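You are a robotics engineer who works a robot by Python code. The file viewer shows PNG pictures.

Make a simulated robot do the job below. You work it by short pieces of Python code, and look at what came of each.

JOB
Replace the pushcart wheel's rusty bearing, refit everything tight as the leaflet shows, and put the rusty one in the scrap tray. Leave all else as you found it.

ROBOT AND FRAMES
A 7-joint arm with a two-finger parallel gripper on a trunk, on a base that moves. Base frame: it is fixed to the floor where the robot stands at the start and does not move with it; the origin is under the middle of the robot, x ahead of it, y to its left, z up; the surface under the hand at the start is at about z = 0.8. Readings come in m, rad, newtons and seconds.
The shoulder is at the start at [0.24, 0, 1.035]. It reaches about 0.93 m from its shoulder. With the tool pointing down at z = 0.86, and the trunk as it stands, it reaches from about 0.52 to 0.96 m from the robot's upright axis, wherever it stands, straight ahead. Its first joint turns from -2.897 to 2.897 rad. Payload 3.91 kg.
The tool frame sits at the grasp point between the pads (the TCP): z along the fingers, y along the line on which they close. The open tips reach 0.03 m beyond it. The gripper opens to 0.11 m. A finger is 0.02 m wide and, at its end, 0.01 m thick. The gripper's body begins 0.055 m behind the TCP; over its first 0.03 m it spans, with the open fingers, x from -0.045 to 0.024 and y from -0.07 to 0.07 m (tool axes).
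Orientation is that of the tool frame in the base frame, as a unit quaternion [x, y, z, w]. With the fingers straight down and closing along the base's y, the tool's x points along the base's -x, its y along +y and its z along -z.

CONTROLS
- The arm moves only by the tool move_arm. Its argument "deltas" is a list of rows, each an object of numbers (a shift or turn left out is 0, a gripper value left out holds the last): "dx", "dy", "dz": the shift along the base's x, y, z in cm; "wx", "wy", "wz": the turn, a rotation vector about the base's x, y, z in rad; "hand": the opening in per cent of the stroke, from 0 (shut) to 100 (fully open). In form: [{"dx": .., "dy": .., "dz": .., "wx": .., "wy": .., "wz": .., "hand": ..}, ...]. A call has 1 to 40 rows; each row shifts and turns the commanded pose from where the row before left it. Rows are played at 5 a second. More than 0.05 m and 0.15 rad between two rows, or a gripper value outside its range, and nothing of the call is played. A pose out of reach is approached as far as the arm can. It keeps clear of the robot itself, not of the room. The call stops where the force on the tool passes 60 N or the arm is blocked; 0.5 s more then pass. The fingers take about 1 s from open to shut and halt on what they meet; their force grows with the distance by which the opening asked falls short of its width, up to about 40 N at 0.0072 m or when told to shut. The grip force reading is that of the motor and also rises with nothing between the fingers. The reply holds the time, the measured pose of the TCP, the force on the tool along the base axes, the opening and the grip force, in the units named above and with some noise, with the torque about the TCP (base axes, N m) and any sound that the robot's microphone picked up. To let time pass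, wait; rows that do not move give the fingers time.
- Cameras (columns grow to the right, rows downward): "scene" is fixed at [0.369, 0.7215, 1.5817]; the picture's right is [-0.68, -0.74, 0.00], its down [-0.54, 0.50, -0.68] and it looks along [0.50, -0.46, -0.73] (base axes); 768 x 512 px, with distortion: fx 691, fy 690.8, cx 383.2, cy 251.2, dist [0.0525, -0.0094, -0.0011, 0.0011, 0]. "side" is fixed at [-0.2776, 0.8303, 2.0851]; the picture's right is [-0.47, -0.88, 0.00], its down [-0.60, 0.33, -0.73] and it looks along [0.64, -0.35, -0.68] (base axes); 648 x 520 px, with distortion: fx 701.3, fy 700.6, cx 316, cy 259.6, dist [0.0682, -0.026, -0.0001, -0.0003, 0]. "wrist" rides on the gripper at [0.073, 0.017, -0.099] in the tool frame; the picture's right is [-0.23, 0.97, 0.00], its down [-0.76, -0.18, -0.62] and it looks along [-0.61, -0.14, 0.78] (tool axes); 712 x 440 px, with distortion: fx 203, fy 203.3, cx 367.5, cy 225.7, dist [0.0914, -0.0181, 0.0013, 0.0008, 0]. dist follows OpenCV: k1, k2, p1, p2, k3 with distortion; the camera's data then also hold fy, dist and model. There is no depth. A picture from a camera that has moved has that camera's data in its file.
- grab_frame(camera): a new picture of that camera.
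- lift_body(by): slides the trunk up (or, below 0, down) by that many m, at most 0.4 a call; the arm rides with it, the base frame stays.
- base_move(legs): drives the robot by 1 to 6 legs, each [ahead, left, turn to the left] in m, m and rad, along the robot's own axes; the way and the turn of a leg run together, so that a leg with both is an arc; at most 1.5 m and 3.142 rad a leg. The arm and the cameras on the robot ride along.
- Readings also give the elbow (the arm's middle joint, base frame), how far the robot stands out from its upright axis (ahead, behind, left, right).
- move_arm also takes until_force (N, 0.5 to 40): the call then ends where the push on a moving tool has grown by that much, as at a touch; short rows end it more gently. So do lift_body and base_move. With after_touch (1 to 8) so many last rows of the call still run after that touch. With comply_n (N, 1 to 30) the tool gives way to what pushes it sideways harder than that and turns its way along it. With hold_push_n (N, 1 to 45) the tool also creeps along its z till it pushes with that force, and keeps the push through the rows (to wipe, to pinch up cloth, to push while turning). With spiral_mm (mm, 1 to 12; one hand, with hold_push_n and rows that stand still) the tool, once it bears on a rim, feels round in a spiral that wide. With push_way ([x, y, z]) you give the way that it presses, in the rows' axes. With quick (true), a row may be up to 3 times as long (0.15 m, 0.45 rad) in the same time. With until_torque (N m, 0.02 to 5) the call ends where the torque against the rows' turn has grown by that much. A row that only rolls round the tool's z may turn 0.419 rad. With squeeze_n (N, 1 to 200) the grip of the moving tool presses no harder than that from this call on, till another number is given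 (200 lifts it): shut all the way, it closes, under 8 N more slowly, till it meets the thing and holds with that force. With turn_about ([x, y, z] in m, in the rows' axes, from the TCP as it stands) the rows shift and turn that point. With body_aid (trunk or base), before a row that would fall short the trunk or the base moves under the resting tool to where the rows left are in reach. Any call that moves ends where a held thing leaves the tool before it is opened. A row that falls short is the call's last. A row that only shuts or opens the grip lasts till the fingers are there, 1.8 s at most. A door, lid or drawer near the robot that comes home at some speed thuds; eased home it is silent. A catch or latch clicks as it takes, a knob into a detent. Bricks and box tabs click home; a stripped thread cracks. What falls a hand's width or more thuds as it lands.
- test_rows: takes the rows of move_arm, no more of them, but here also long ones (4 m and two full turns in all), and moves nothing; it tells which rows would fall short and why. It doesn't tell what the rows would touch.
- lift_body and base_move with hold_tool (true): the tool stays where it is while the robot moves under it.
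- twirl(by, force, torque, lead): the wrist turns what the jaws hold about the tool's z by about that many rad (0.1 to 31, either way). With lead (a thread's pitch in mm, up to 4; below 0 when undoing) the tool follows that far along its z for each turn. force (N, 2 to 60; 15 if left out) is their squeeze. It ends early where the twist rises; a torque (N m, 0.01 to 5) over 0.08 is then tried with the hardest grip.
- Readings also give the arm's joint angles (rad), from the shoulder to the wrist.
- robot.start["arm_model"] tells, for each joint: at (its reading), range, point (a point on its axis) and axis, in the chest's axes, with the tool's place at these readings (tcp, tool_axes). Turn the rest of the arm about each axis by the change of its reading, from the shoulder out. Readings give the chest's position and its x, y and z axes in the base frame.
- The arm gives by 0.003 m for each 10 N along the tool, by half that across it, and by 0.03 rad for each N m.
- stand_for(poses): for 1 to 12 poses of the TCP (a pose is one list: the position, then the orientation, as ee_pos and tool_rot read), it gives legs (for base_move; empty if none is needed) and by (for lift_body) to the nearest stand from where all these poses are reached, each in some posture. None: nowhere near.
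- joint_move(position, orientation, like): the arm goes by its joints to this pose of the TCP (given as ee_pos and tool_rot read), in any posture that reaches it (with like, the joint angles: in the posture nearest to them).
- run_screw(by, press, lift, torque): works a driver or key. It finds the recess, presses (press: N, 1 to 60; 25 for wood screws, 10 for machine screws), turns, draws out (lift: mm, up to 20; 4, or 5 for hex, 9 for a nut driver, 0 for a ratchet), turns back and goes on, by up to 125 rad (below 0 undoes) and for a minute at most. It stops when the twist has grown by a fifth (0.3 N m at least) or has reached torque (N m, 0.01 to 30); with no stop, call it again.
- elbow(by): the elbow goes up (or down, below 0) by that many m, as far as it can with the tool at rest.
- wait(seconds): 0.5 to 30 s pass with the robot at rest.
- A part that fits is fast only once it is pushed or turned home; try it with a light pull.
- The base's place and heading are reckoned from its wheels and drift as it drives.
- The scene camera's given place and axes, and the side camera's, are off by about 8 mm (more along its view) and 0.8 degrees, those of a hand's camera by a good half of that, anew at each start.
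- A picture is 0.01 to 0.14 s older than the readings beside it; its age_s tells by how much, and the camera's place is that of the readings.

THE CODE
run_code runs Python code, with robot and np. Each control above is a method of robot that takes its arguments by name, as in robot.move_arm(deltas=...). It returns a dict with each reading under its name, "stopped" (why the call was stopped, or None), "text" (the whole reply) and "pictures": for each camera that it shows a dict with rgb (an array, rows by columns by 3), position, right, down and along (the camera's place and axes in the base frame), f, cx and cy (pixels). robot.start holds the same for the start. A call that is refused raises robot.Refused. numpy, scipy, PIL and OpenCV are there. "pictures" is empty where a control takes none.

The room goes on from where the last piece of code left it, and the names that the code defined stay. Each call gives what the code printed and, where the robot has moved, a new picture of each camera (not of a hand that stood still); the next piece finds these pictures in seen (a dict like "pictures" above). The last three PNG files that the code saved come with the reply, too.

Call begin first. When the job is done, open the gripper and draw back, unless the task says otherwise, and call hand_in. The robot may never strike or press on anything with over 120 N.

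Request:
begin()

```text
The code runs in /workdir/runs/start0.
time_s: 0.0
ee_pos: [0.6622, -0.0795, 1.0504]
tool_rot: [0.0, 1.0, 0.0, 0.0]
ft_force: [-0.4, -0.7, 0.0]
ft_torque: [-0.02, -0.01, -0.01]
finger_gap: 0.1098
grasp_force: 0.0
joint angles: [-0.822, 1.881, 1.201, 1.876, 1.152, 1.81, 1.979]
elbow: [0.4954, 0.2268, 1.1589]
trunk travel left (down, up): [-0.55, 0.132]
robot x, y, heading: [0.0034, 0.0005, 0.002]
stands out: [0.709, 0.34, 0.34, 0.34]
chest position: [0.1401, 0.001, 1.0348]
chest axes: [[1.0, 0.0, 0.0], [0.0, 1.0, 0.0], [0.0, 0.0, 1.0]]
at 0 s; pictures: scene, wrist, side
```

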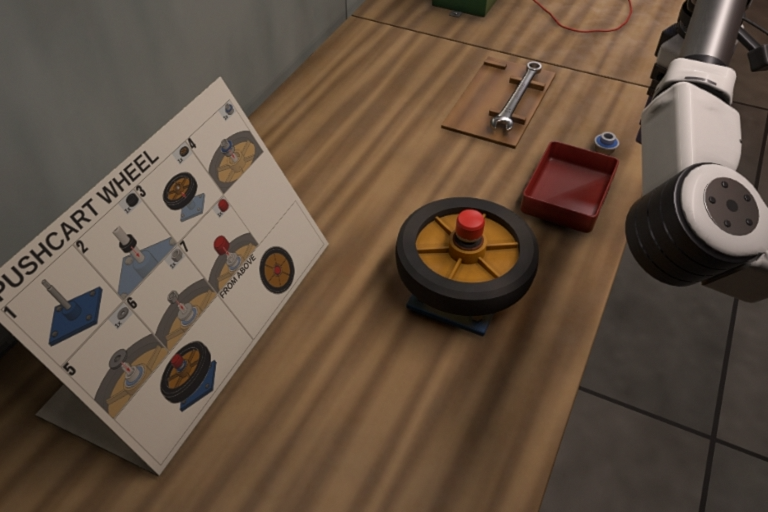

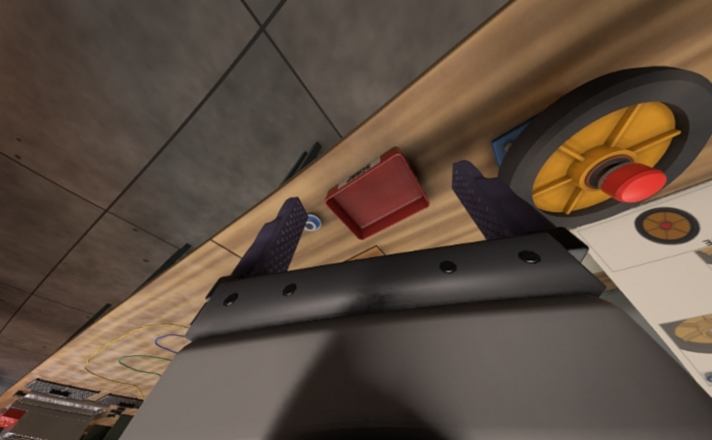

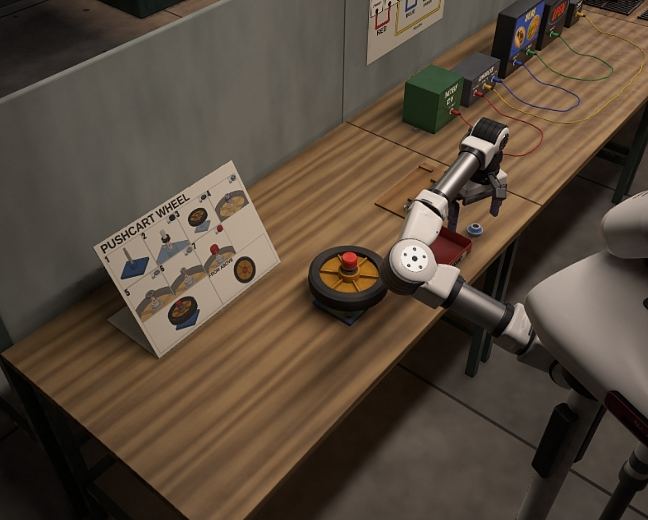

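```python
import cv2, os
from PIL import Image
print(robot.start.keys())
print(robot.start['text'])
print(robot.start['arm_model'])
for k,p in robot.start['pictures'].items():
    print(k,{a:b for a,b in p.items() if a!='rgb'})
def crop(p,box,s,name):
    im=Image.fromarray(p['rgb'] if isinstance(p,dict) else p).crop(box)
    im=im.resize((int(im.width*s),int(im.height*s)),Image.LANCZOS); im.save(name)
P=robot.start['pictures']
crop(P['scene'],(0,60,340,490),3.2,'a.png')
crop(P['scene'],(380,30,660,350),4,'b.png')
```

```text
dict_keys(['stopped', 'text', 'time_s', 'ee_pos', 'tool_rot', 'ft_force', 'ft_torque', 'finger_gap', 'grasp_force', 'joint angles', 'elbow', 'trunk travel left (down, up)', 'robot x, y, heading', 'stands out', 'chest position', 'chest axes', 'pictures', 'arm_model'])
time_s: 0.0
ee_pos: [0.6622, -0.0795, 1.0504]
tool_rot: [0.0, 1.0, 0.0, 0.0]
ft_force: [-0.4, -0.7, 0.0]
ft_torque: [-0.02, -0.01, -0.01]
finger_gap: 0.1098
grasp_force: 0.0
joint angles: [-0.822, 1.881, 1.201, 1.876, 1.152, 1.81, 1.979]
elbow: [0.4954, 0.2268, 1.1589]
trunk travel left (down, up): [-0.55, 0.132]
robot x, y, heading: [0.0034, 0.0005, 0.002]
stands out: [0.709, 0.34, 0.34, 0.34]
chest position: [0.1401, 0.001, 1.0348]
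chest axes: [[1.0, 0.0, 0.0], [0.0, 1.0, 0.0], [0.0, 0.0, 1.0]]
{'at': [-0.8224, 1.88112, 1.20079, 1.87571, 1.15244, 1.80938, 1.9792], 'range': [[-2.86234, 2.86234], [-1.15192, 2.16421], [-2.56563, 2.56563], [0.03491, 2.56563], [-2.86234, 2.86234], [-2.00713, 2.00713], [-3.00197, 3.00197]], 'point': [[0.1, 0.0, 0.1], [0.1, 0.0, 0.0], [0.17, 0.0754, 0.033], [0.3547, 0.226, 0.1221], [0.4274, 0.1391, 0.1633], [0.5217, -0.0792, 0.2212], [0.5217, -0.0792, 0.1512]], 'axis': [[0.0, 0.0, -1.0], [0.7328, -0.6805, 0.0], [0.648, 0.6977, 0.3054], [0.4587, -0.0374, -0.8878], [0.3854, -0.8919, 0.2368], [0.9179, 0.3967, 0.0], [0.0002, -0.0004, -1.0]], 'slides': [False, False, False, False, False, False, False], 'tcp': [0.5218, -0.0793, 0.0162], 'tool_axes': [[-1.0, 0.0004, -0.0002], [0.0004, 1.0, -0.0004], [0.0002, -0.0004, -1.0]]}
scene {'position': array([0.369 , 0.7215, 1.5817]), 'right': array([-0.6775, -0.7355,  0.    ]), 'down': array([-0.5388,  0.4963, -0.6808]), 'along': array([ 0.5007, -0.4612, -0.7325]), 'f': 691.0, 'cx': 383.2, 'cy': 251.2, 'fy': 690.8, 'dist': array([ 0.0525, -0.0094, -0.0011,  0.0011,  0.    ]), 'model': 'radial', 'age_s': 0.019}
wrist {'position': array([ 0.5903, -0.0624,  1.1518]), 'right': array([ 0.2262,  0.974 , -0.0015]), 'down': array([ 0.7623, -0.1761,  0.6227]), 'along': array([ 0.6063, -0.1421, -0.7824]), 'f': 203.0, 'cx': 367.5, 'cy': 225.7, 'fy': 203.3, 'dist': array([ 0.0914, -0.0181,  0.0013,  0.0008,  0.    ]), 'model': 'radial', 'age_s': 0.033}
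side {'position': array([-0.2776,  0.8303,  2.0851]), 'right': array([-0.4748, -0.8801,  0.    ]), 'down': array([-0.6027,  0.3251, -0.7287]), 'along': array([ 0.6414, -0.346 , -0.6848]), 'f': 701.3, 'cx': 316.0, 'cy': 259.6, 'fy': 700.6, 'dist': array([ 0.0682, -0.026 , -0.0001, -0.0003,  0.    ]), 'model': 'radial', 'age_s': 0.027}
at 0 s; pictures: a.png, b.png
```

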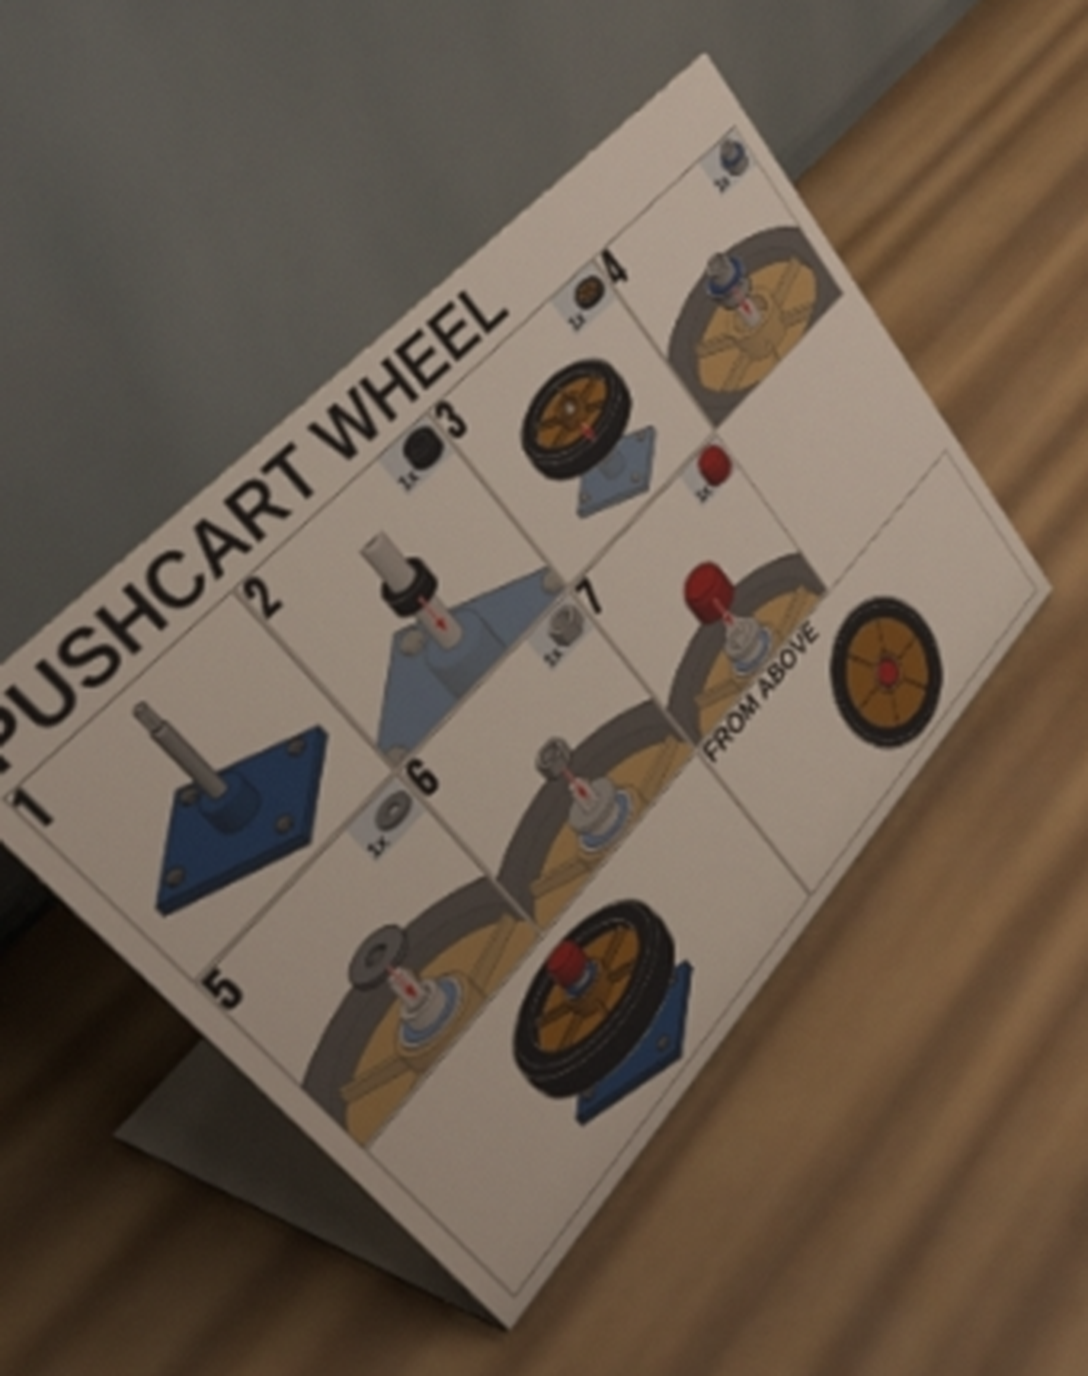

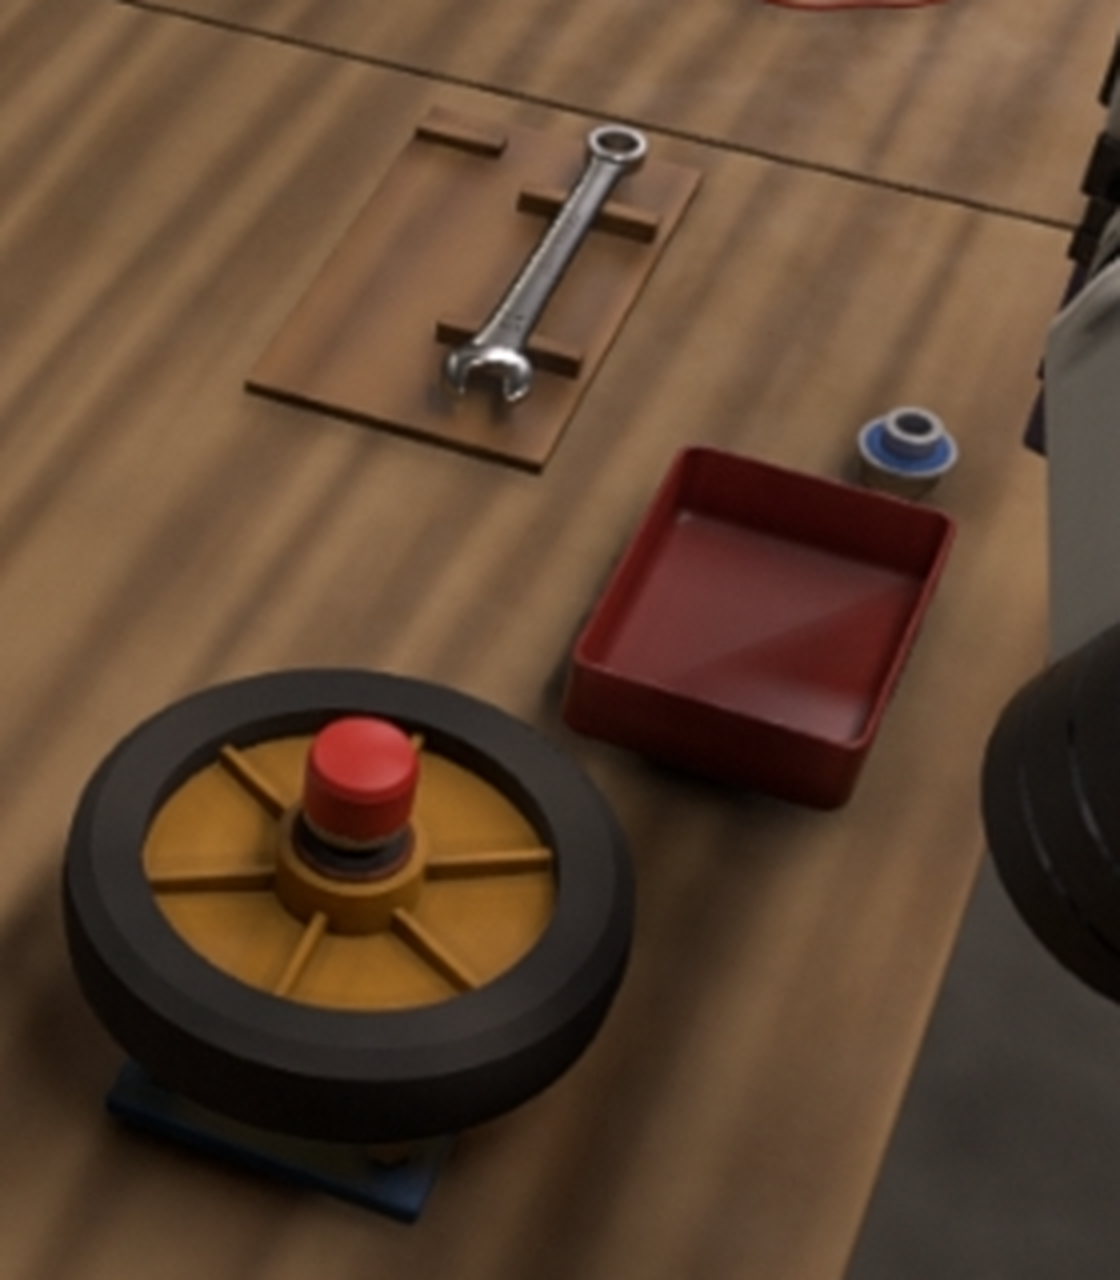

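```python
from scipy.spatial.transform import Rotation as Rot
def K(p): return np.array([[p['f'],0,p['cx']],[0,p.get('fy',p['f']),p['cy']],[0,0,1.]])
def RC(p): return np.array([p['right'],p['down'],p['along']],float)
def ray(p,u,v):
    n=cv2.undistortPointsIter(np.array([[[u,v]]],float),K(p),np.array(p['dist'],float),None,None,(3,100,1e-9))[0,0]
    d=RC(p).T@np.array([n[0],n[1],1]); return np.array(p['position'],float),d/np.linalg.norm(d)
def onz(p,u,v,z):
    o,d=ray(p,u,v); return o+d*(z-o[2])/d[2]
def proj(p,X):
    X=np.atleast_2d(X).astype(float); Y=(X-p['position'])@RC(p).T
    return cv2.projectPoints(Y,np.zeros(3),np.zeros(3),K(p),np.array(p['dist'],float))[0][:,0]
def tri(obs):
    A=np.zeros((3,3));b=np.zeros(3);R=[]
    for p,u,v in obs:
        o,d=ray(p,u,v);M=np.eye(3)-np.outer(d,d);A+=M;b+=M@o;R.append((o,M))
    X=np.linalg.solve(A,b); return X,[round(float(np.linalg.norm(M@(X-o))),4) for o,M in R]
np.set_printoptions(precision=4,suppress=True)
sc,si,wr=P['scene'],P['side'],P['wrist']
print('cap',tri([(sc,470.5,218),(si,349,257),(wr,643,185)]))
print('brg',tri([(sc,608,136.5),(si,475,227),(wr,312,223)]))
for n,(u,v) in dict(brd1=(441.5,126.5),brd2=(515,147),brd3=(555,73),ring=(534,66),jaw=(502,125),plate1=(407,308),plate2=(484,335),tr1=(521,210),tr2=(590,232),edge1=(540,511),edge2=(600,320)).items(): print(n,onz(sc,u,v,0.8))
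print('leaf',tri([(sc,220,77),(si,232,161)]),tri([(sc,328,244),(si,281,262)]),tri([(sc,159,475),(si,159,358)]))
src=np.float32([[220,77],[328,244],[159,475],[-37,277]])
H=cv2.getPerspectiveTransform(src,np.float32([[1400,0],[1400,1000],[0,1000],[0,0]]))
Image.fromarray(cv2.warpPerspective(sc['rgb'],H,(1400,1000),flags=cv2.INTER_CUBIC)).save('a.png')
crop(wr,(480,50,712,260),4,'b.png')
```

```text
cap (array([0.7651, 0.1882, 0.9438]), [0.0088, 0.0087, 0.003])
brg (array([ 0.8205, -0.2452,  0.8159]), [0.0072, 0.0144, 0.0097])
brd1 [ 1.0619 -0.0633  0.8   ]
brd2 [ 0.9308 -0.1163  0.8   ]
brd3 [ 1.0292 -0.356   0.8   ]
ring [ 1.0741 -0.3454  0.8   ]
jaw [ 0.989  -0.1484  0.8   ]
plate1 [0.7984 0.2796 0.8   ]
plate2 [0.6921 0.2341 0.8   ]
tr1 [0.8186 0.0021 0.8   ]
tr2 [ 0.7128 -0.0383  0.8   ]
edge1 [0.486  0.3717 0.8   ]
edge2 [0.5997 0.0948 0.8   ]
leaf (array([1.1829, 0.2971, 1.0023]), [0.0033, 0.0033]) (array([1.0377, 0.2343, 0.719 ]), [0.0024, 0.0024]) (array([0.8349, 0.6605, 0.7667]), [0.0055, 0.0055])
at 0 s; pictures: a.png, b.png
```

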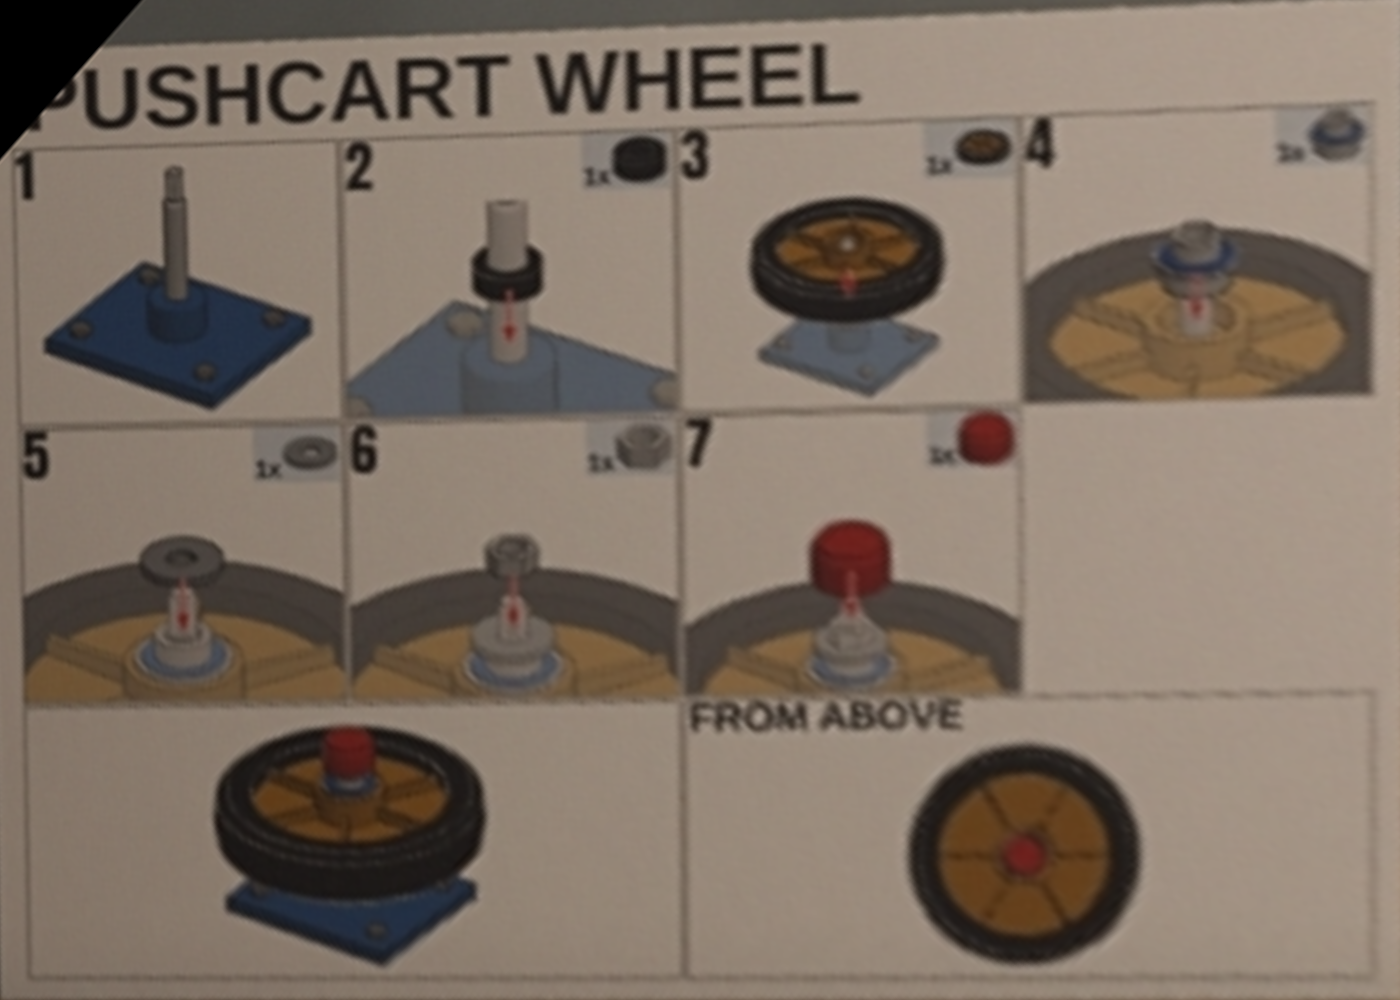

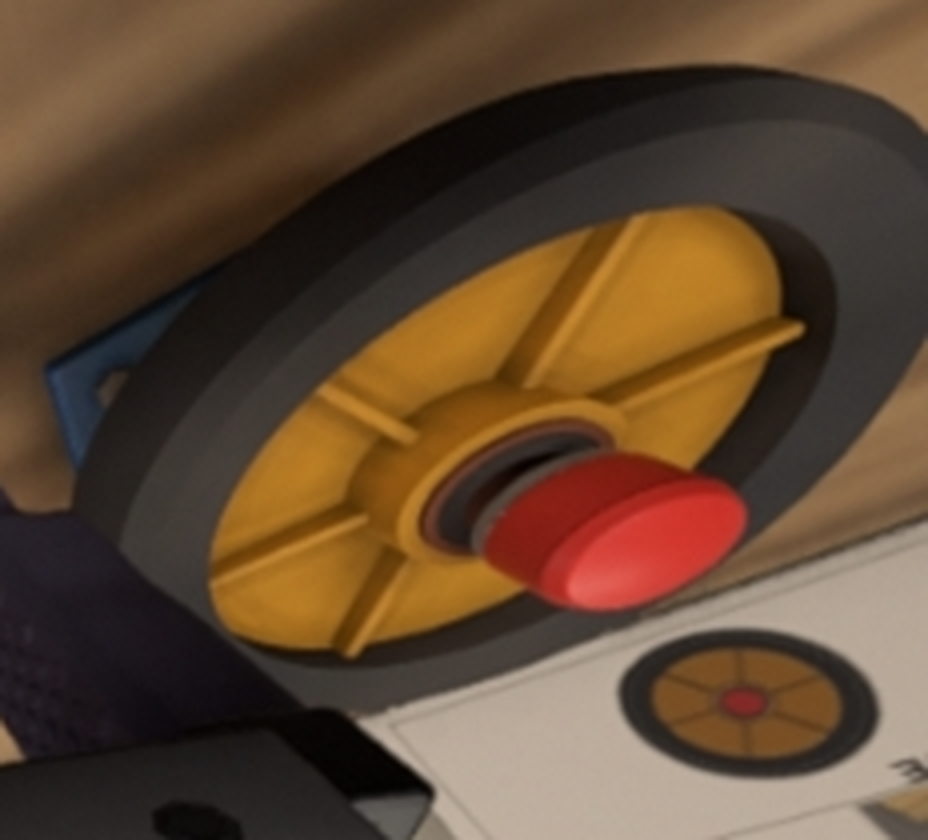

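```python
import pickle,time
R0=Rot.from_quat([0,1,0,0])
def Ry(deg,tilt=0,roll=0):
    return Rot.from_euler('z',deg,degrees=True)*R0*Rot.from_euler('y',tilt,degrees=True)*Rot.from_euler('x',roll,degrees=True)
poses=[[0.765,0.19,0.93]+list(Ry(0).as_quat()),[1.04,-0.26,0.83]+list(Ry(112).as_quat()),[1.04,-0.26,1.0]+list(Ry(112).as_quat()),[0.82,-0.245,0.84]+list(Ry(0).as_quat())]
r=robot.stand_for(poses=poses);print(r['text'] if isinstance(r,dict) else r)
for i in range(3):
    r=robot.wait(seconds=0.5);print(r['ee_pos'],r['tool_rot'],r['ft_force'],r['robot x, y, heading'])
print(r['text'])
AM=robot.start['arm_model']
def fk(q):
    T=np.eye(4)
    pts=[]
    for i in range(7):
        a=np.array(AM['axis'][i]);a/=np.linalg.norm(a);p=np.array(AM['point'][i])
        pts.append(T[:3,:3]@p+T[:3,3])
        Rm=Rot.from_rotvec(a*(q[i]-AM['at'][i])).as_matrix();Ti=np.eye(4);Ti[:3,:3]=Rm;Ti[:3,3]=p-Rm@p;T=T@Ti
    return T[:3,:3]@np.array(AM['tcp'])+T[:3,3],T[:3,:3]@np.array(AM['tool_axes']).T,np.array(pts)
print(fk(r['joint angles']))
```

```text
legs: [[0.3, -0.075, 0.0]]
by: 0.0
[0.6621, -0.0795, 1.0505] [0.0, 1.0, 0.0, 0.0] [0.1, 0.3, 0.6] [0.0034, 0.0005, 0.002]
[0.6622, -0.0795, 1.0505] [0.0, 1.0, 0.0, 0.0] [-0.3, 0.3, 0.0] [0.0034, 0.0005, 0.002]
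[0.6622, -0.0795, 1.0504] [0.0, 1.0, 0.0, 0.0] [0.2, -0.2, 0.5] [0.0034, 0.0005, 0.002]
time_s: 1.5
ee_pos: [0.6622, -0.0795, 1.0504]
tool_rot: [0.0, 1.0, 0.0, 0.0]
ft_force: [0.2, -0.2, 0.5]
mean force: [-0.13, -0.31, 0.15]
ft_torque: [0.02, 0.02, -0.01]
finger_gap: 0.1098
grasp_force: 0.0
joint angles: [-0.822, 1.881, 1.201, 1.876, 1.152, 1.81, 1.979]
elbow: [0.4954, 0.2268, 1.1589]
trunk travel left (down, up): [-0.55, 0.132]
robot x, y, heading: [0.0034, 0.0005, 0.002]
stands out: [0.709, 0.34, 0.34, 0.34]
chest position: [0.1401, 0.001, 1.0348]
chest axes: [[1.0, 0.0, 0.0], [0.0, 1.0, 0.0], [0.0, 0.0, 1.0]]
(array([ 0.5216, -0.0794,  0.0161]), array([[-1.    ,  0.0009, -0.0007],
       [ 0.0009,  1.    ,  0.0002],
       [ 0.0007,  0.0002, -1.    ]]), array([[ 0.1   ,  0.    ,  0.1   ],
       [ 0.1   ,  0.    , -0.    ],
       [ 0.17  ,  0.0754,  0.033 ],
       [ 0.3548,  0.2259,  0.1221],
       [ 0.4275,  0.139 ,  0.1632],
       [ 0.5216, -0.0794,  0.2211],
       [ 0.5216, -0.0794,  0.1511]]))
at 2 s; pictures: scene, wrist, side
```

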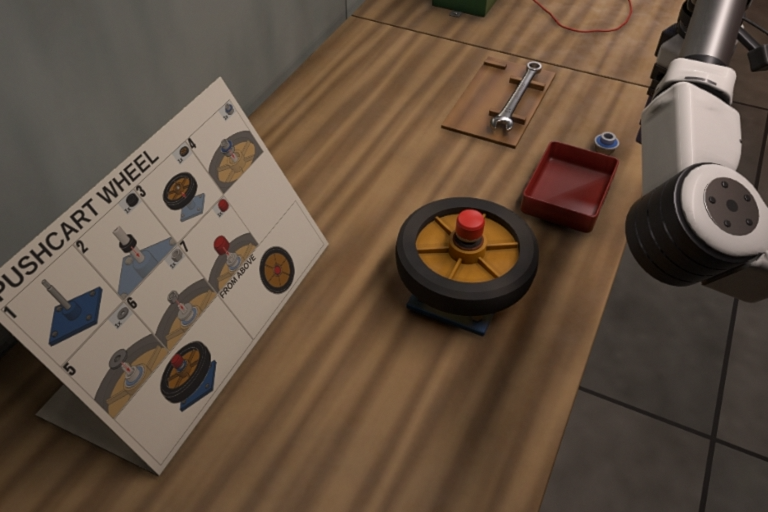

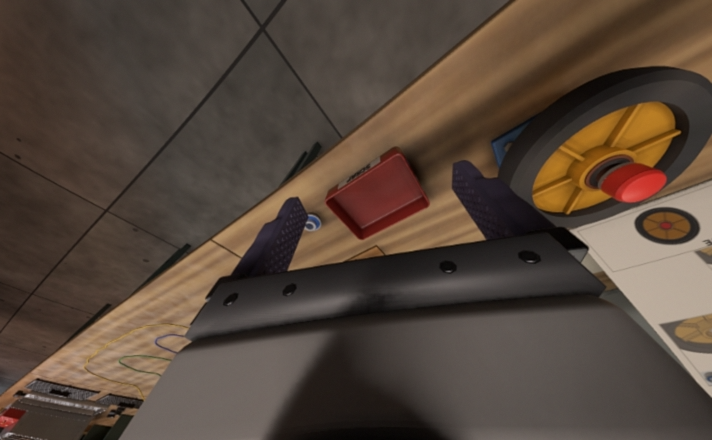

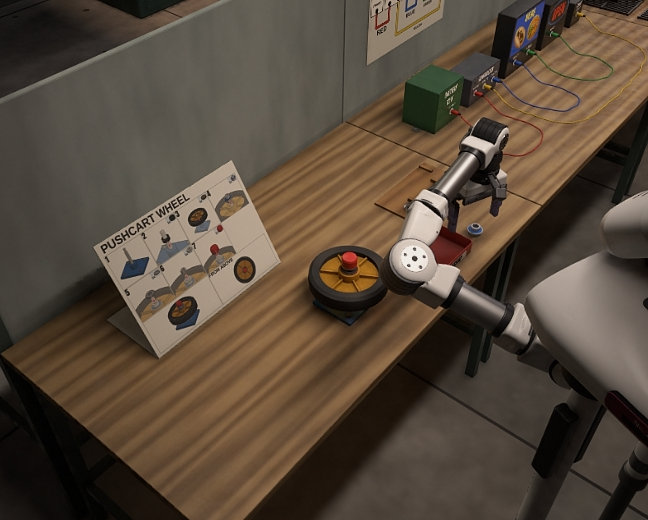

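```python
r=robot.base_move(legs=[[0.2,-0.09,0]]);print(r['text'])
```

```text
time_s: 3.5
ee_pos: [0.8559, -0.1675, 1.0516]
tool_rot: [0.0, 1.0, 0.0, 0.0]
ft_force: [0.4, -0.8, 0.4]
ft_torque: [0.02, 0.04, 0.0]
finger_gap: 0.1098
grasp_force: 0.1
joint angles: [-0.822, 1.881, 1.201, 1.876, 1.152, 1.81, 1.979]
elbow: [0.6868, 0.1385, 1.155]
trunk travel left (down, up): [-0.55, 0.132]
robot x, y, heading: [0.1935, -0.0853, -0.0]
stands out: [0.71, 0.34, 0.34, 0.34]
chest position: [0.3341, -0.0874, 1.0337]
chest axes: [[1.0, -0.0003, -0.0004], [0.0003, 1.0, 0.0002], [0.0004, -0.0002, 1.0]]
at 3 s; pictures: scene, wrist, side
```

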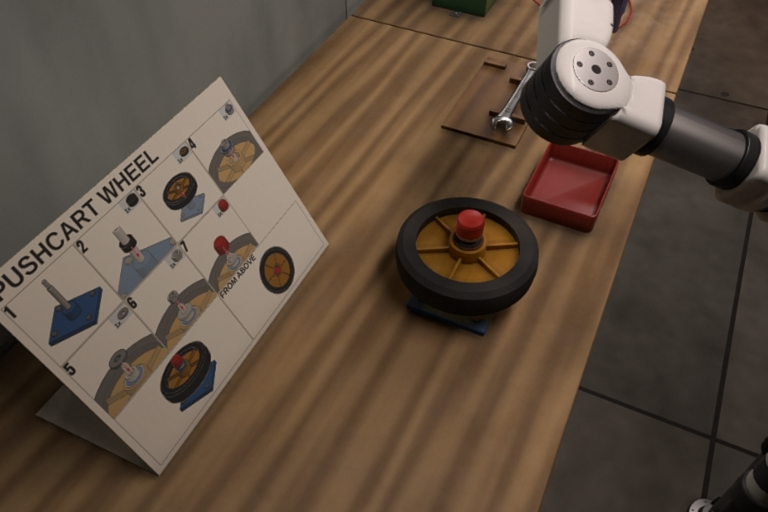

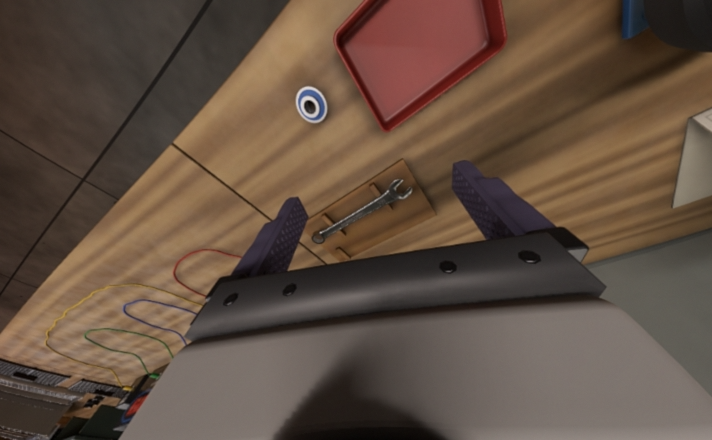

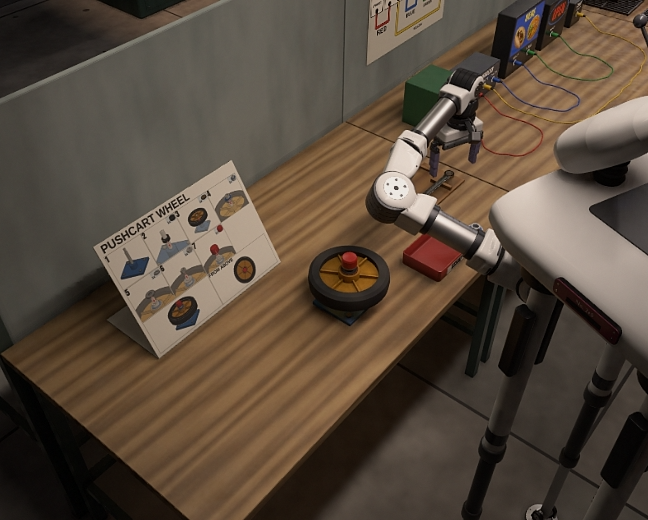

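```python
LAST=r
VIEWS={}
def st(r=None):
    r=r or LAST
    return np.array(r['ee_pos']),Rot.from_quat(r['tool_rot'])
def yaw_of(R):
    M=(R*R0.inv()).as_matrix(); return np.degrees(np.arctan2(M[1,0],M[0,0]))
def brief(r,tag=''):
    p,R=st(r); z=R.apply([0,0,1])
    print(tag,'t',r['time_s'],'p',p,'yaw %.1f'%yaw_of(R),'z',np.round(z[:2],3),'F',r.get('mean force',r['ft_force']),'T',r['ft_torque'],'gap',r['finger_gap'],'gf',r['grasp_force'],'stop',r['stopped'])
    known=('time_s','ee_pos','tool_rot','ft_force','ft_torque','finger_gap','grasp_force','joint angles','elbow','trunk travel','robot x','stands out','chest','mean force')
    for l in r['text'].split('\n'):
        if l.strip() and not l.startswith(known): print('   >>',l)
def mv(rows,show=True,tag='',**kw):
    global LAST
    r=robot.move_arm(deltas=rows,**kw);LAST=r
    if show: brief(r,tag)
    return r
def rows_for(dp,w,step=0.025,wstep=0.12,hand=None,n=None):
    dp=np.array(dp,float);w=np.array(w,float)
    n=n or max(1,int(np.ceil(np.linalg.norm(dp)/step)),int(np.ceil(np.linalg.norm(w)/wstep)))
    row=dict(dx=dp[0]*100/n,dy=dp[1]*100/n,dz=dp[2]*100/n,wx=w[0]/n,wy=w[1]/n,wz=w[2]/n)
    row={k:float(v) for k,v in row.items()}
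    if hand is not None: row['hand']=float(hand)
    return [dict(row) for _ in range(n)]
def goto(p=None,R=None,hand=None,step=0.025,wstep=0.12,show=True,still=1,tag='',**kw):
    p0,Rc=st()
    p=p0 if p is None else np.array(p,float)
    w=np.zeros(3) if R is None else (R*Rc.inv()).as_rotvec()
    rows=rows_for(p-p0,w,step,wstep,hand)+[{} for _ in range(still)]
    return mv(rows,show,tag,**kw)
def snap(name,cam='wrist'):
    g=robot.grab_frame(camera=cam)
    p=dict(g['pictures'][cam])
    src=g if 'ee_pos' in g else LAST
    p['ee']=np.array(src['ee_pos']);p['q']=np.array(src['tool_rot']);p['gap']=src['finger_gap'];p['cam']=cam
    VIEWS[name]=p;return p
def joints(): print(LAST['joint angles'],LAST['elbow'],LAST['chest position'],LAST['robot x, y, heading'])
g=robot.grab_frame(camera='wrist');print(g.keys(),g['text'])
print(onz(g['pictures']['wrist'],310,106,0.82))
goto([0.85,-0.24,0.93],Ry(0));joints();snap('b0')
goto([0.83,-0.22,0.93],Ry(60));joints();snap('b1')
goto([0.82,-0.23,0.93],Ry(120));joints();snap('b2')
def sheet(names,fn,box=None,s=1,cols=2):
    ims=[]
    for n in names:
        im=Image.fromarray(VIEWS[n]['rgb'])
        if box: im=im.crop(box)
        ims.append(im.resize((int(im.width*s),int(im.height*s)),Image.LANCZOS))
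    w,h=ims[0].size;rows=(len(ims)+cols-1)//cols
    S=Image.new('RGB',(w*cols,h*rows))
    for i,im in enumerate(ims): S.paste(im,((i%cols)*w,(i//cols)*h))
    S.save(fn)
sheet(['b0','b1','b2'],'a.png',box=(0,0,712,300))
```

```text
dict_keys(['stopped', 'text', 'taken', 'pictures']) taken
[ 0.8167 -0.24    0.82  ]
 t 5.1 p [ 0.85   -0.2377  0.9289] yaw 0.0 z [0. 0.] F [0.2, 0.5, 0.5] T [-0.01, -0.04, -0.02] gap 0.1098 gf 0.1 stop None
   >> joints allow a turn about the tool's z of: [1.222, -4.887]
[-0.667, 1.765, 1.431, 1.983, 1.337, 1.62, 1.806] [0.7315, 0.1026, 1.1087] [0.3344, -0.0875, 1.0338] [0.1939, -0.0907, -0.001]
 t 7.3 p [ 0.8304 -0.2227  0.9302] yaw 60.0 z [0.002 0.004] F [-0.7, -0.7, 0.6] T [-0.01, 0.01, -0.03] gap 0.1098 gf 0.0 stop None
   >> joints allow a turn about the tool's z of: [2.269, -3.84]
[-0.744, 1.866, 1.468, 2.066, 1.265, 1.522, 0.764] [0.7106, 0.1192, 1.1433] [0.3344, -0.0875, 1.0338] [0.1939, -0.0907, -0.001]
 t 9.4 p [ 0.8189 -0.2291  0.9309] yaw 120.3 z [0. 0.] F [0.3, 0.3, -0.3] T [0.02, 0.0, 0.01] gap 0.1098 gf 0.1 stop None
   >> joints allow a turn about the tool's z of: [3.316, -2.793]
[-0.74, 1.883, 1.468, 2.089, 1.248, 1.501, -0.314] [0.7104, 0.1156, 1.1485] [0.3344, -0.0876, 1.0332] [0.1939, -0.0907, -0.001]
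at 9 s; pictures: scene, wrist, side, a.png
```

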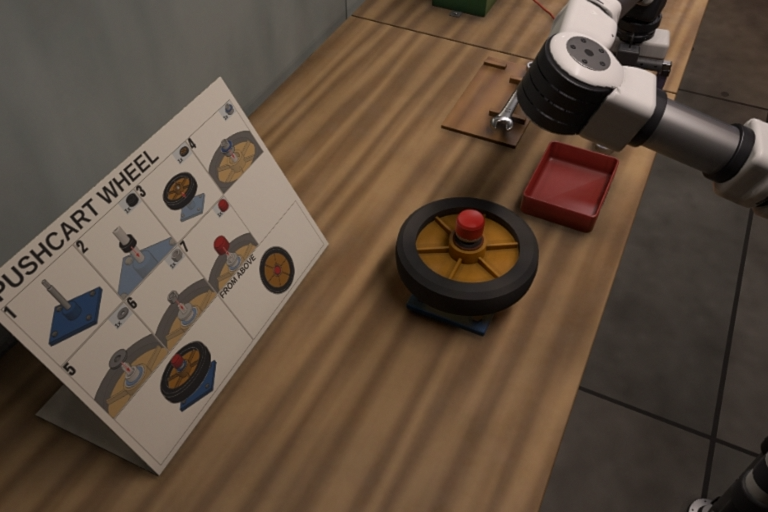

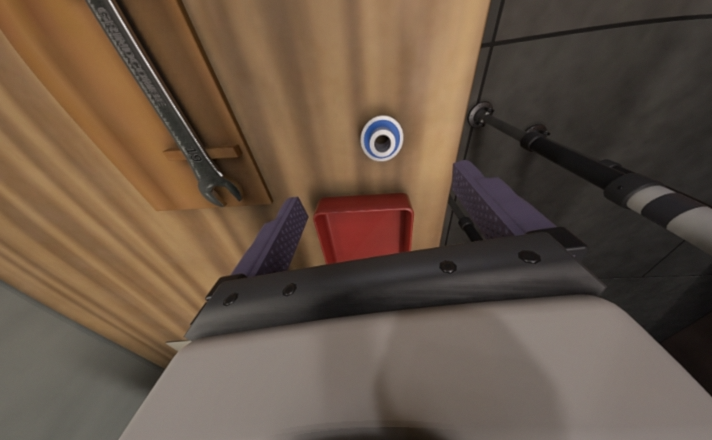

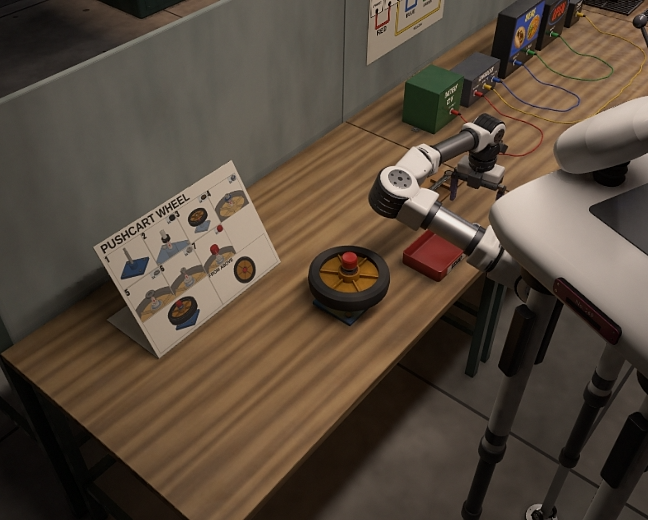

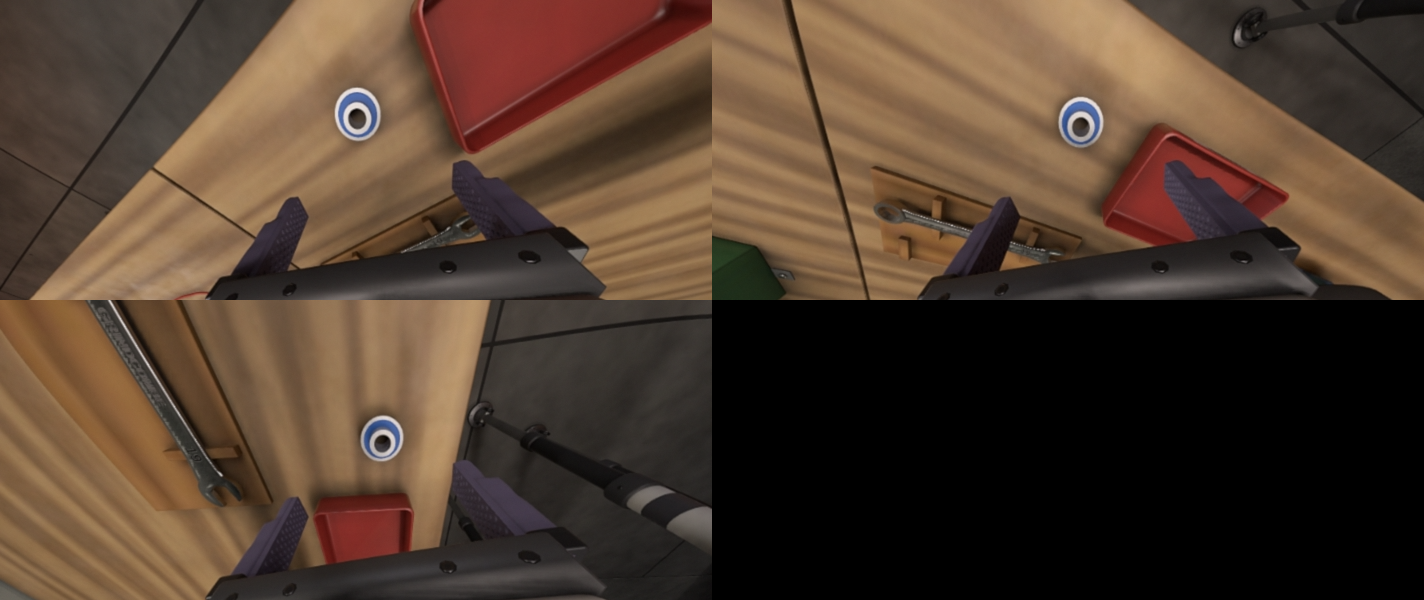

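```python
def look(name,p,R,**kw):
    goto(p,R,still=3,**kw);return snap(name)
look('b3',[0.815,-0.24,0.92],Ry(180))
look('b4',[0.815,-0.24,0.92],Ry(235))
look('b5',[0.815,-0.24,0.90],Ry(150))
look('b6',[0.815,-0.22,0.91],Ry(110,tilt=25))
look('b7',[0.815,-0.24,0.93],Ry(110,tilt=-15))
look('b8',[0.815,-0.24,0.93],Ry(100,roll=20))
look('b9',[0.815,-0.24,0.93],Ry(100,roll=-20))
look('b10',[0.815,-0.24,0.89],Ry(22))
look('b11',[0.815,-0.24,0.92],Ry(-40))
joints()
sheet(['b%d'%i for i in range(3,12)],'a.png',box=(156,0,556,260),cols=3,s=1.2)
```

```text
t 11.8 p [ 0.8173 -0.2387  0.9192] yaw 179.9 z [0.002 0.002] F [-0.12, 0.01, 0.04] T [0.01, 0.02, 0.0] gap 0.1098 gf 0.1 stop None
   >> joints allow a turn about the tool's z of: [4.363, -1.745]
 t 14.3 p [ 0.8143 -0.2398  0.9201] yaw -125.1 z [0.001 0.003] F [0.02, -0.16, 0.29] T [0.02, 0.01, 0.04] gap 0.1098 gf 0.2 stop None
   >> joints allow a turn about the tool's z of: [5.411, -0.698]
 t 17.6 p [ 0.8145 -0.2412  0.9014] yaw 149.7 z [0.001 0.002] F [0.08, 0.08, -0.2] T [-0.05, -0.02, 0.0] gap 0.1098 gf 0.0 stop None
   >> joints allow a turn about the tool's z of: [3.84, -2.094]
 t 19.7 p [ 0.8162 -0.2196  0.9082] yaw 110.2 z [ 0.142 -0.397] F [-0.13, -0.04, -0.12] T [-0.02, -0.01, 0.01] gap 0.1098 gf 0.0 stop None
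   >> joints allow a turn about the tool's z of: [2.967, -3.142]
 t 22.3 p [ 0.8131 -0.2385  0.9304] yaw 110.3 z [-0.093  0.238] F [-0.05, 0.0, 0.0] T [0.0, 0.03, -0.01] gap 0.1098 gf 0.1 stop None
   >> joints allow a turn about the tool's z of: [3.142, -2.793]
 t 24.0 p [ 0.8139 -0.2415  0.9289] yaw 99.6 z [0.34  0.061] F [0.18, 0.36, 0.17] T [0.0, 0.01, -0.05] gap 0.1098 gf 0.1 stop None
   >> joints allow a turn about the tool's z of: [3.142, -2.793]
 t 25.9 p [ 0.8178 -0.2402  0.9313] yaw 100.1 z [-0.34  -0.057] F [-0.09, -0.06, -0.02] T [0.01, 0.02, -0.05] gap 0.1098 gf 0.0 stop None
   >> joints allow a turn about the tool's z of: [2.967, -3.316]
 t 29.0 p [ 0.814  -0.239   0.8894] yaw 21.8 z [ 0.002 -0.002] F [0.01, 0.14, -0.02] T [-0.01, -0.03, 0.01] gap 0.1098 gf 0.1 stop None
   >> joints allow a turn about the tool's z of: [1.571, -4.363]
 t 31.5 p [ 0.8153 -0.2402  0.9202] yaw -40.0 z [-0.003  0.003] F [-0.19, -0.12, 0.27] T [0.01, -0.02, -0.03] gap 0.1098 gf 0.1 stop None
   >> joints allow a turn about the tool's z of: [0.524, -5.411]
[-0.672, 1.639, 1.365, 2.1, 1.403, 1.717, 2.391] [0.7363, 0.1084, 1.0667] [0.3348, -0.0879, 1.0358] [0.1939, -0.0907, -0.001]
at 32 s; pictures: scene, wrist, side, a.png
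```

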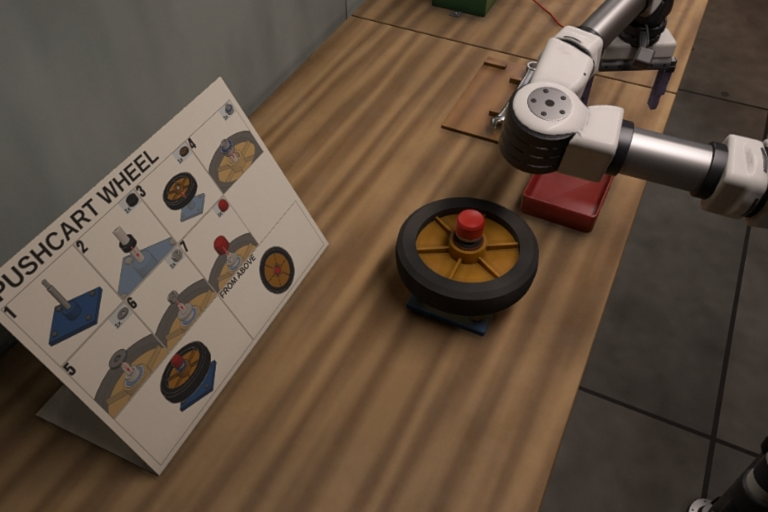

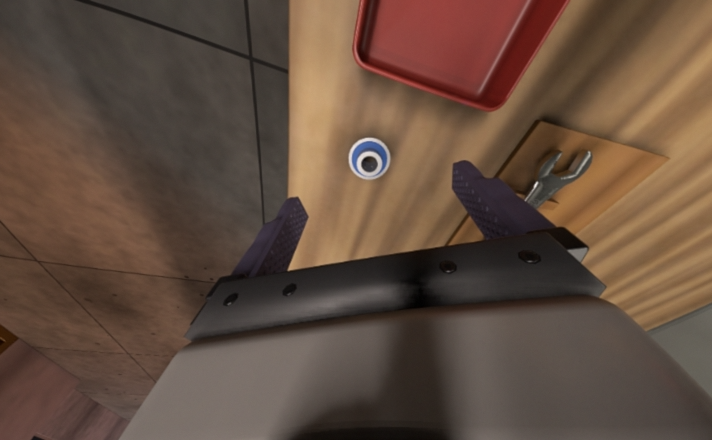

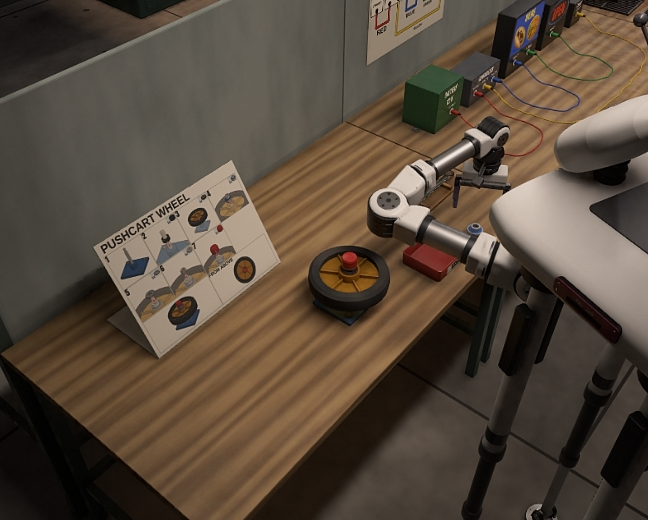

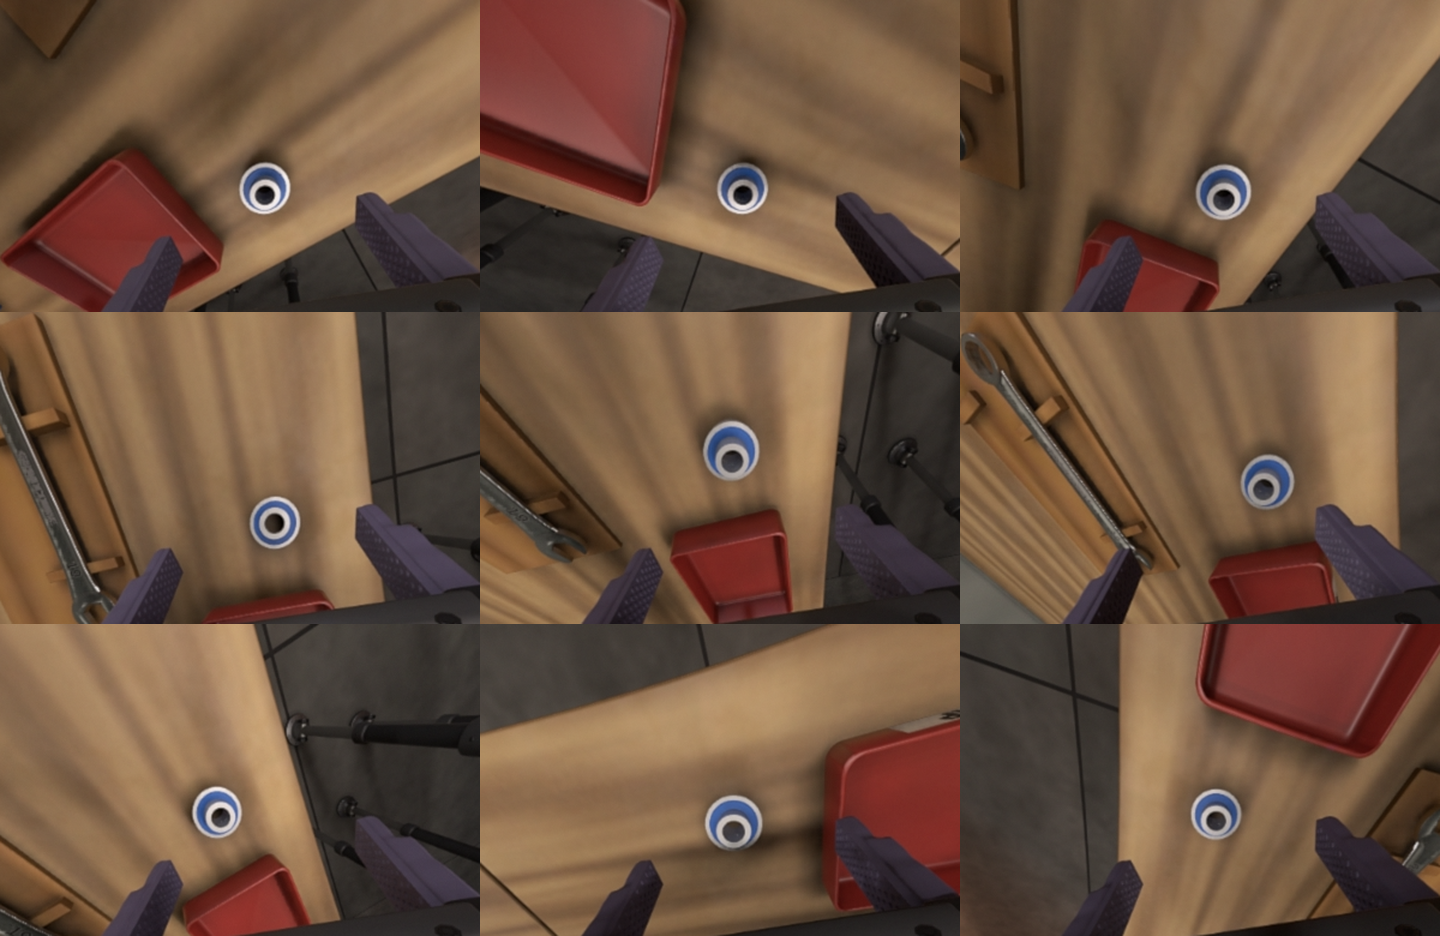

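```python
from scipy.optimize import least_squares
from scipy.ndimage import map_coordinates,gaussian_filter
HE=np.zeros(6)
def cor(p,he=None):
    he=HE if he is None else he
    if p.get('cam','wrist')!='wrist': return p
    q=dict(p);M=RC(p);U,_,Vt=np.linalg.svd(M);M=U@Vt
    q['position']=np.array(p['position'])+M.T@he[:3]
    M2=Rot.from_rotvec(he[3:]).as_matrix().T@M
    q['right'],q['down'],q['along']=M2;return q
def V(n): return cor(VIEWS[n])
def circ(c,r,n=48,ax=None):
    a=np.linspace(0,2*np.pi,n,endpoint=False)
    return np.array(c)+r*np.c_[np.cos(a),np.sin(a),0*a]
def und(p,uv):
    return cv2.undistortPointsIter(np.array(uv,float).reshape(-1,1,2),K(p),np.array(p['dist'],float),None,None,(3,100,1e-9))[:,0]
def onzs(p,uv,z,n=None):
    n=und(p,uv) if n is None else n
    d=np.c_[n,np.ones(len(n))]@RC(p);o=np.array(p['position']);return o+d*((z-o[2])/d[:,2])[:,None]
def edges(p,c,r,chan,sign,w=3,n=48,thr=4):
    img=gaussian_filter(chan(p['rgb'].astype(float)),0.5)
    a=proj(p,circ(c,r,n));b=proj(p,circ(c,r*1.02,n));t=np.roll(a,-1,0)-np.roll(a,1,0)
    nn=np.c_[t[:,1],-t[:,0]];nn/=np.linalg.norm(nn,axis=1)[:,None];nn*=np.sign(((b-a)*nn).sum(1))[:,None]
    s=np.arange(-w,w+.01,.1);out=[]
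    for i in range(n):
        pts=a[i]+s[:,None]*nn[i]
        f=lambda d:map_coordinates(img,[pts[:,1]+d*nn[i,1],pts[:,0]+d*nn[i,0]],order=3,prefilter=False,mode='nearest')
        g=(f(.5)-f(-.5));g=g*sign if sign else abs(g)
        k=np.argmax(g)
        if 0<k<len(s)-1 and g[k]>thr: out.append(pts[k])
    return np.array(out).reshape(-1,2)
gray=lambda im:im.mean(2); blue=lambda im:im[...,2]; bmr=lambda im:im[...,2]-im[...,0]; red=lambda im:im[...,0]
names=['b%d'%i for i in range(12)]
obs=[]
for n in names:
    p=VIEWS[n];im=p['rgb'].astype(float);m=((im[...,2]-im[...,0]>40)&(im[...,2]>110)).astype(np.uint8)
    m[230:]=0;m[:,:300]=0;m[:,440:]=0
    ys,xs=np.nonzero(m);h=cv2.convexHull(np.c_[xs,ys].astype(np.int32));e=cv2.fitEllipse(h);obs.append((p,*e[0]))
X,res=tri(obs);print(X,res)
for p,u,v in obs: print(onz(p,u,v,X[2]))
Z=[]
for (p,u,v) in obs:
    Z.append(np.array(Image.fromarray(p['rgb']).crop((int(u)-32,int(v)-32,int(u)+32,int(v)+32)).resize((320,320),Image.BICUBIC)))
Image.fromarray(np.vstack([np.hstack(Z[i:i+4]) for i in (0,4,8)])).save('a.png')
```

```text
[ 0.8135 -0.2448  0.8084] [0.0048, 0.0041, 0.0027, 0.0041, 0.0052, 0.0027, 0.0033, 0.002, 0.0006, 0.0038, 0.0048, 0.0059]
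[ 0.8152 -0.2403  0.8084]
[ 0.8103 -0.2423  0.8084]
[ 0.8115 -0.2467  0.8084]
[ 0.8141 -0.2489  0.8084]
[ 0.8179 -0.2474  0.8084]
[ 0.8138 -0.2476  0.8084]
[ 0.8122 -0.2479  0.8084]
[ 0.8116 -0.2437  0.8084]
[ 0.8129 -0.2447  0.8084]
[ 0.8098 -0.2458  0.8084]
[ 0.8142 -0.24    0.8084]
[ 0.8187 -0.2421  0.8084]
at 32 s; pictures: a.png
```

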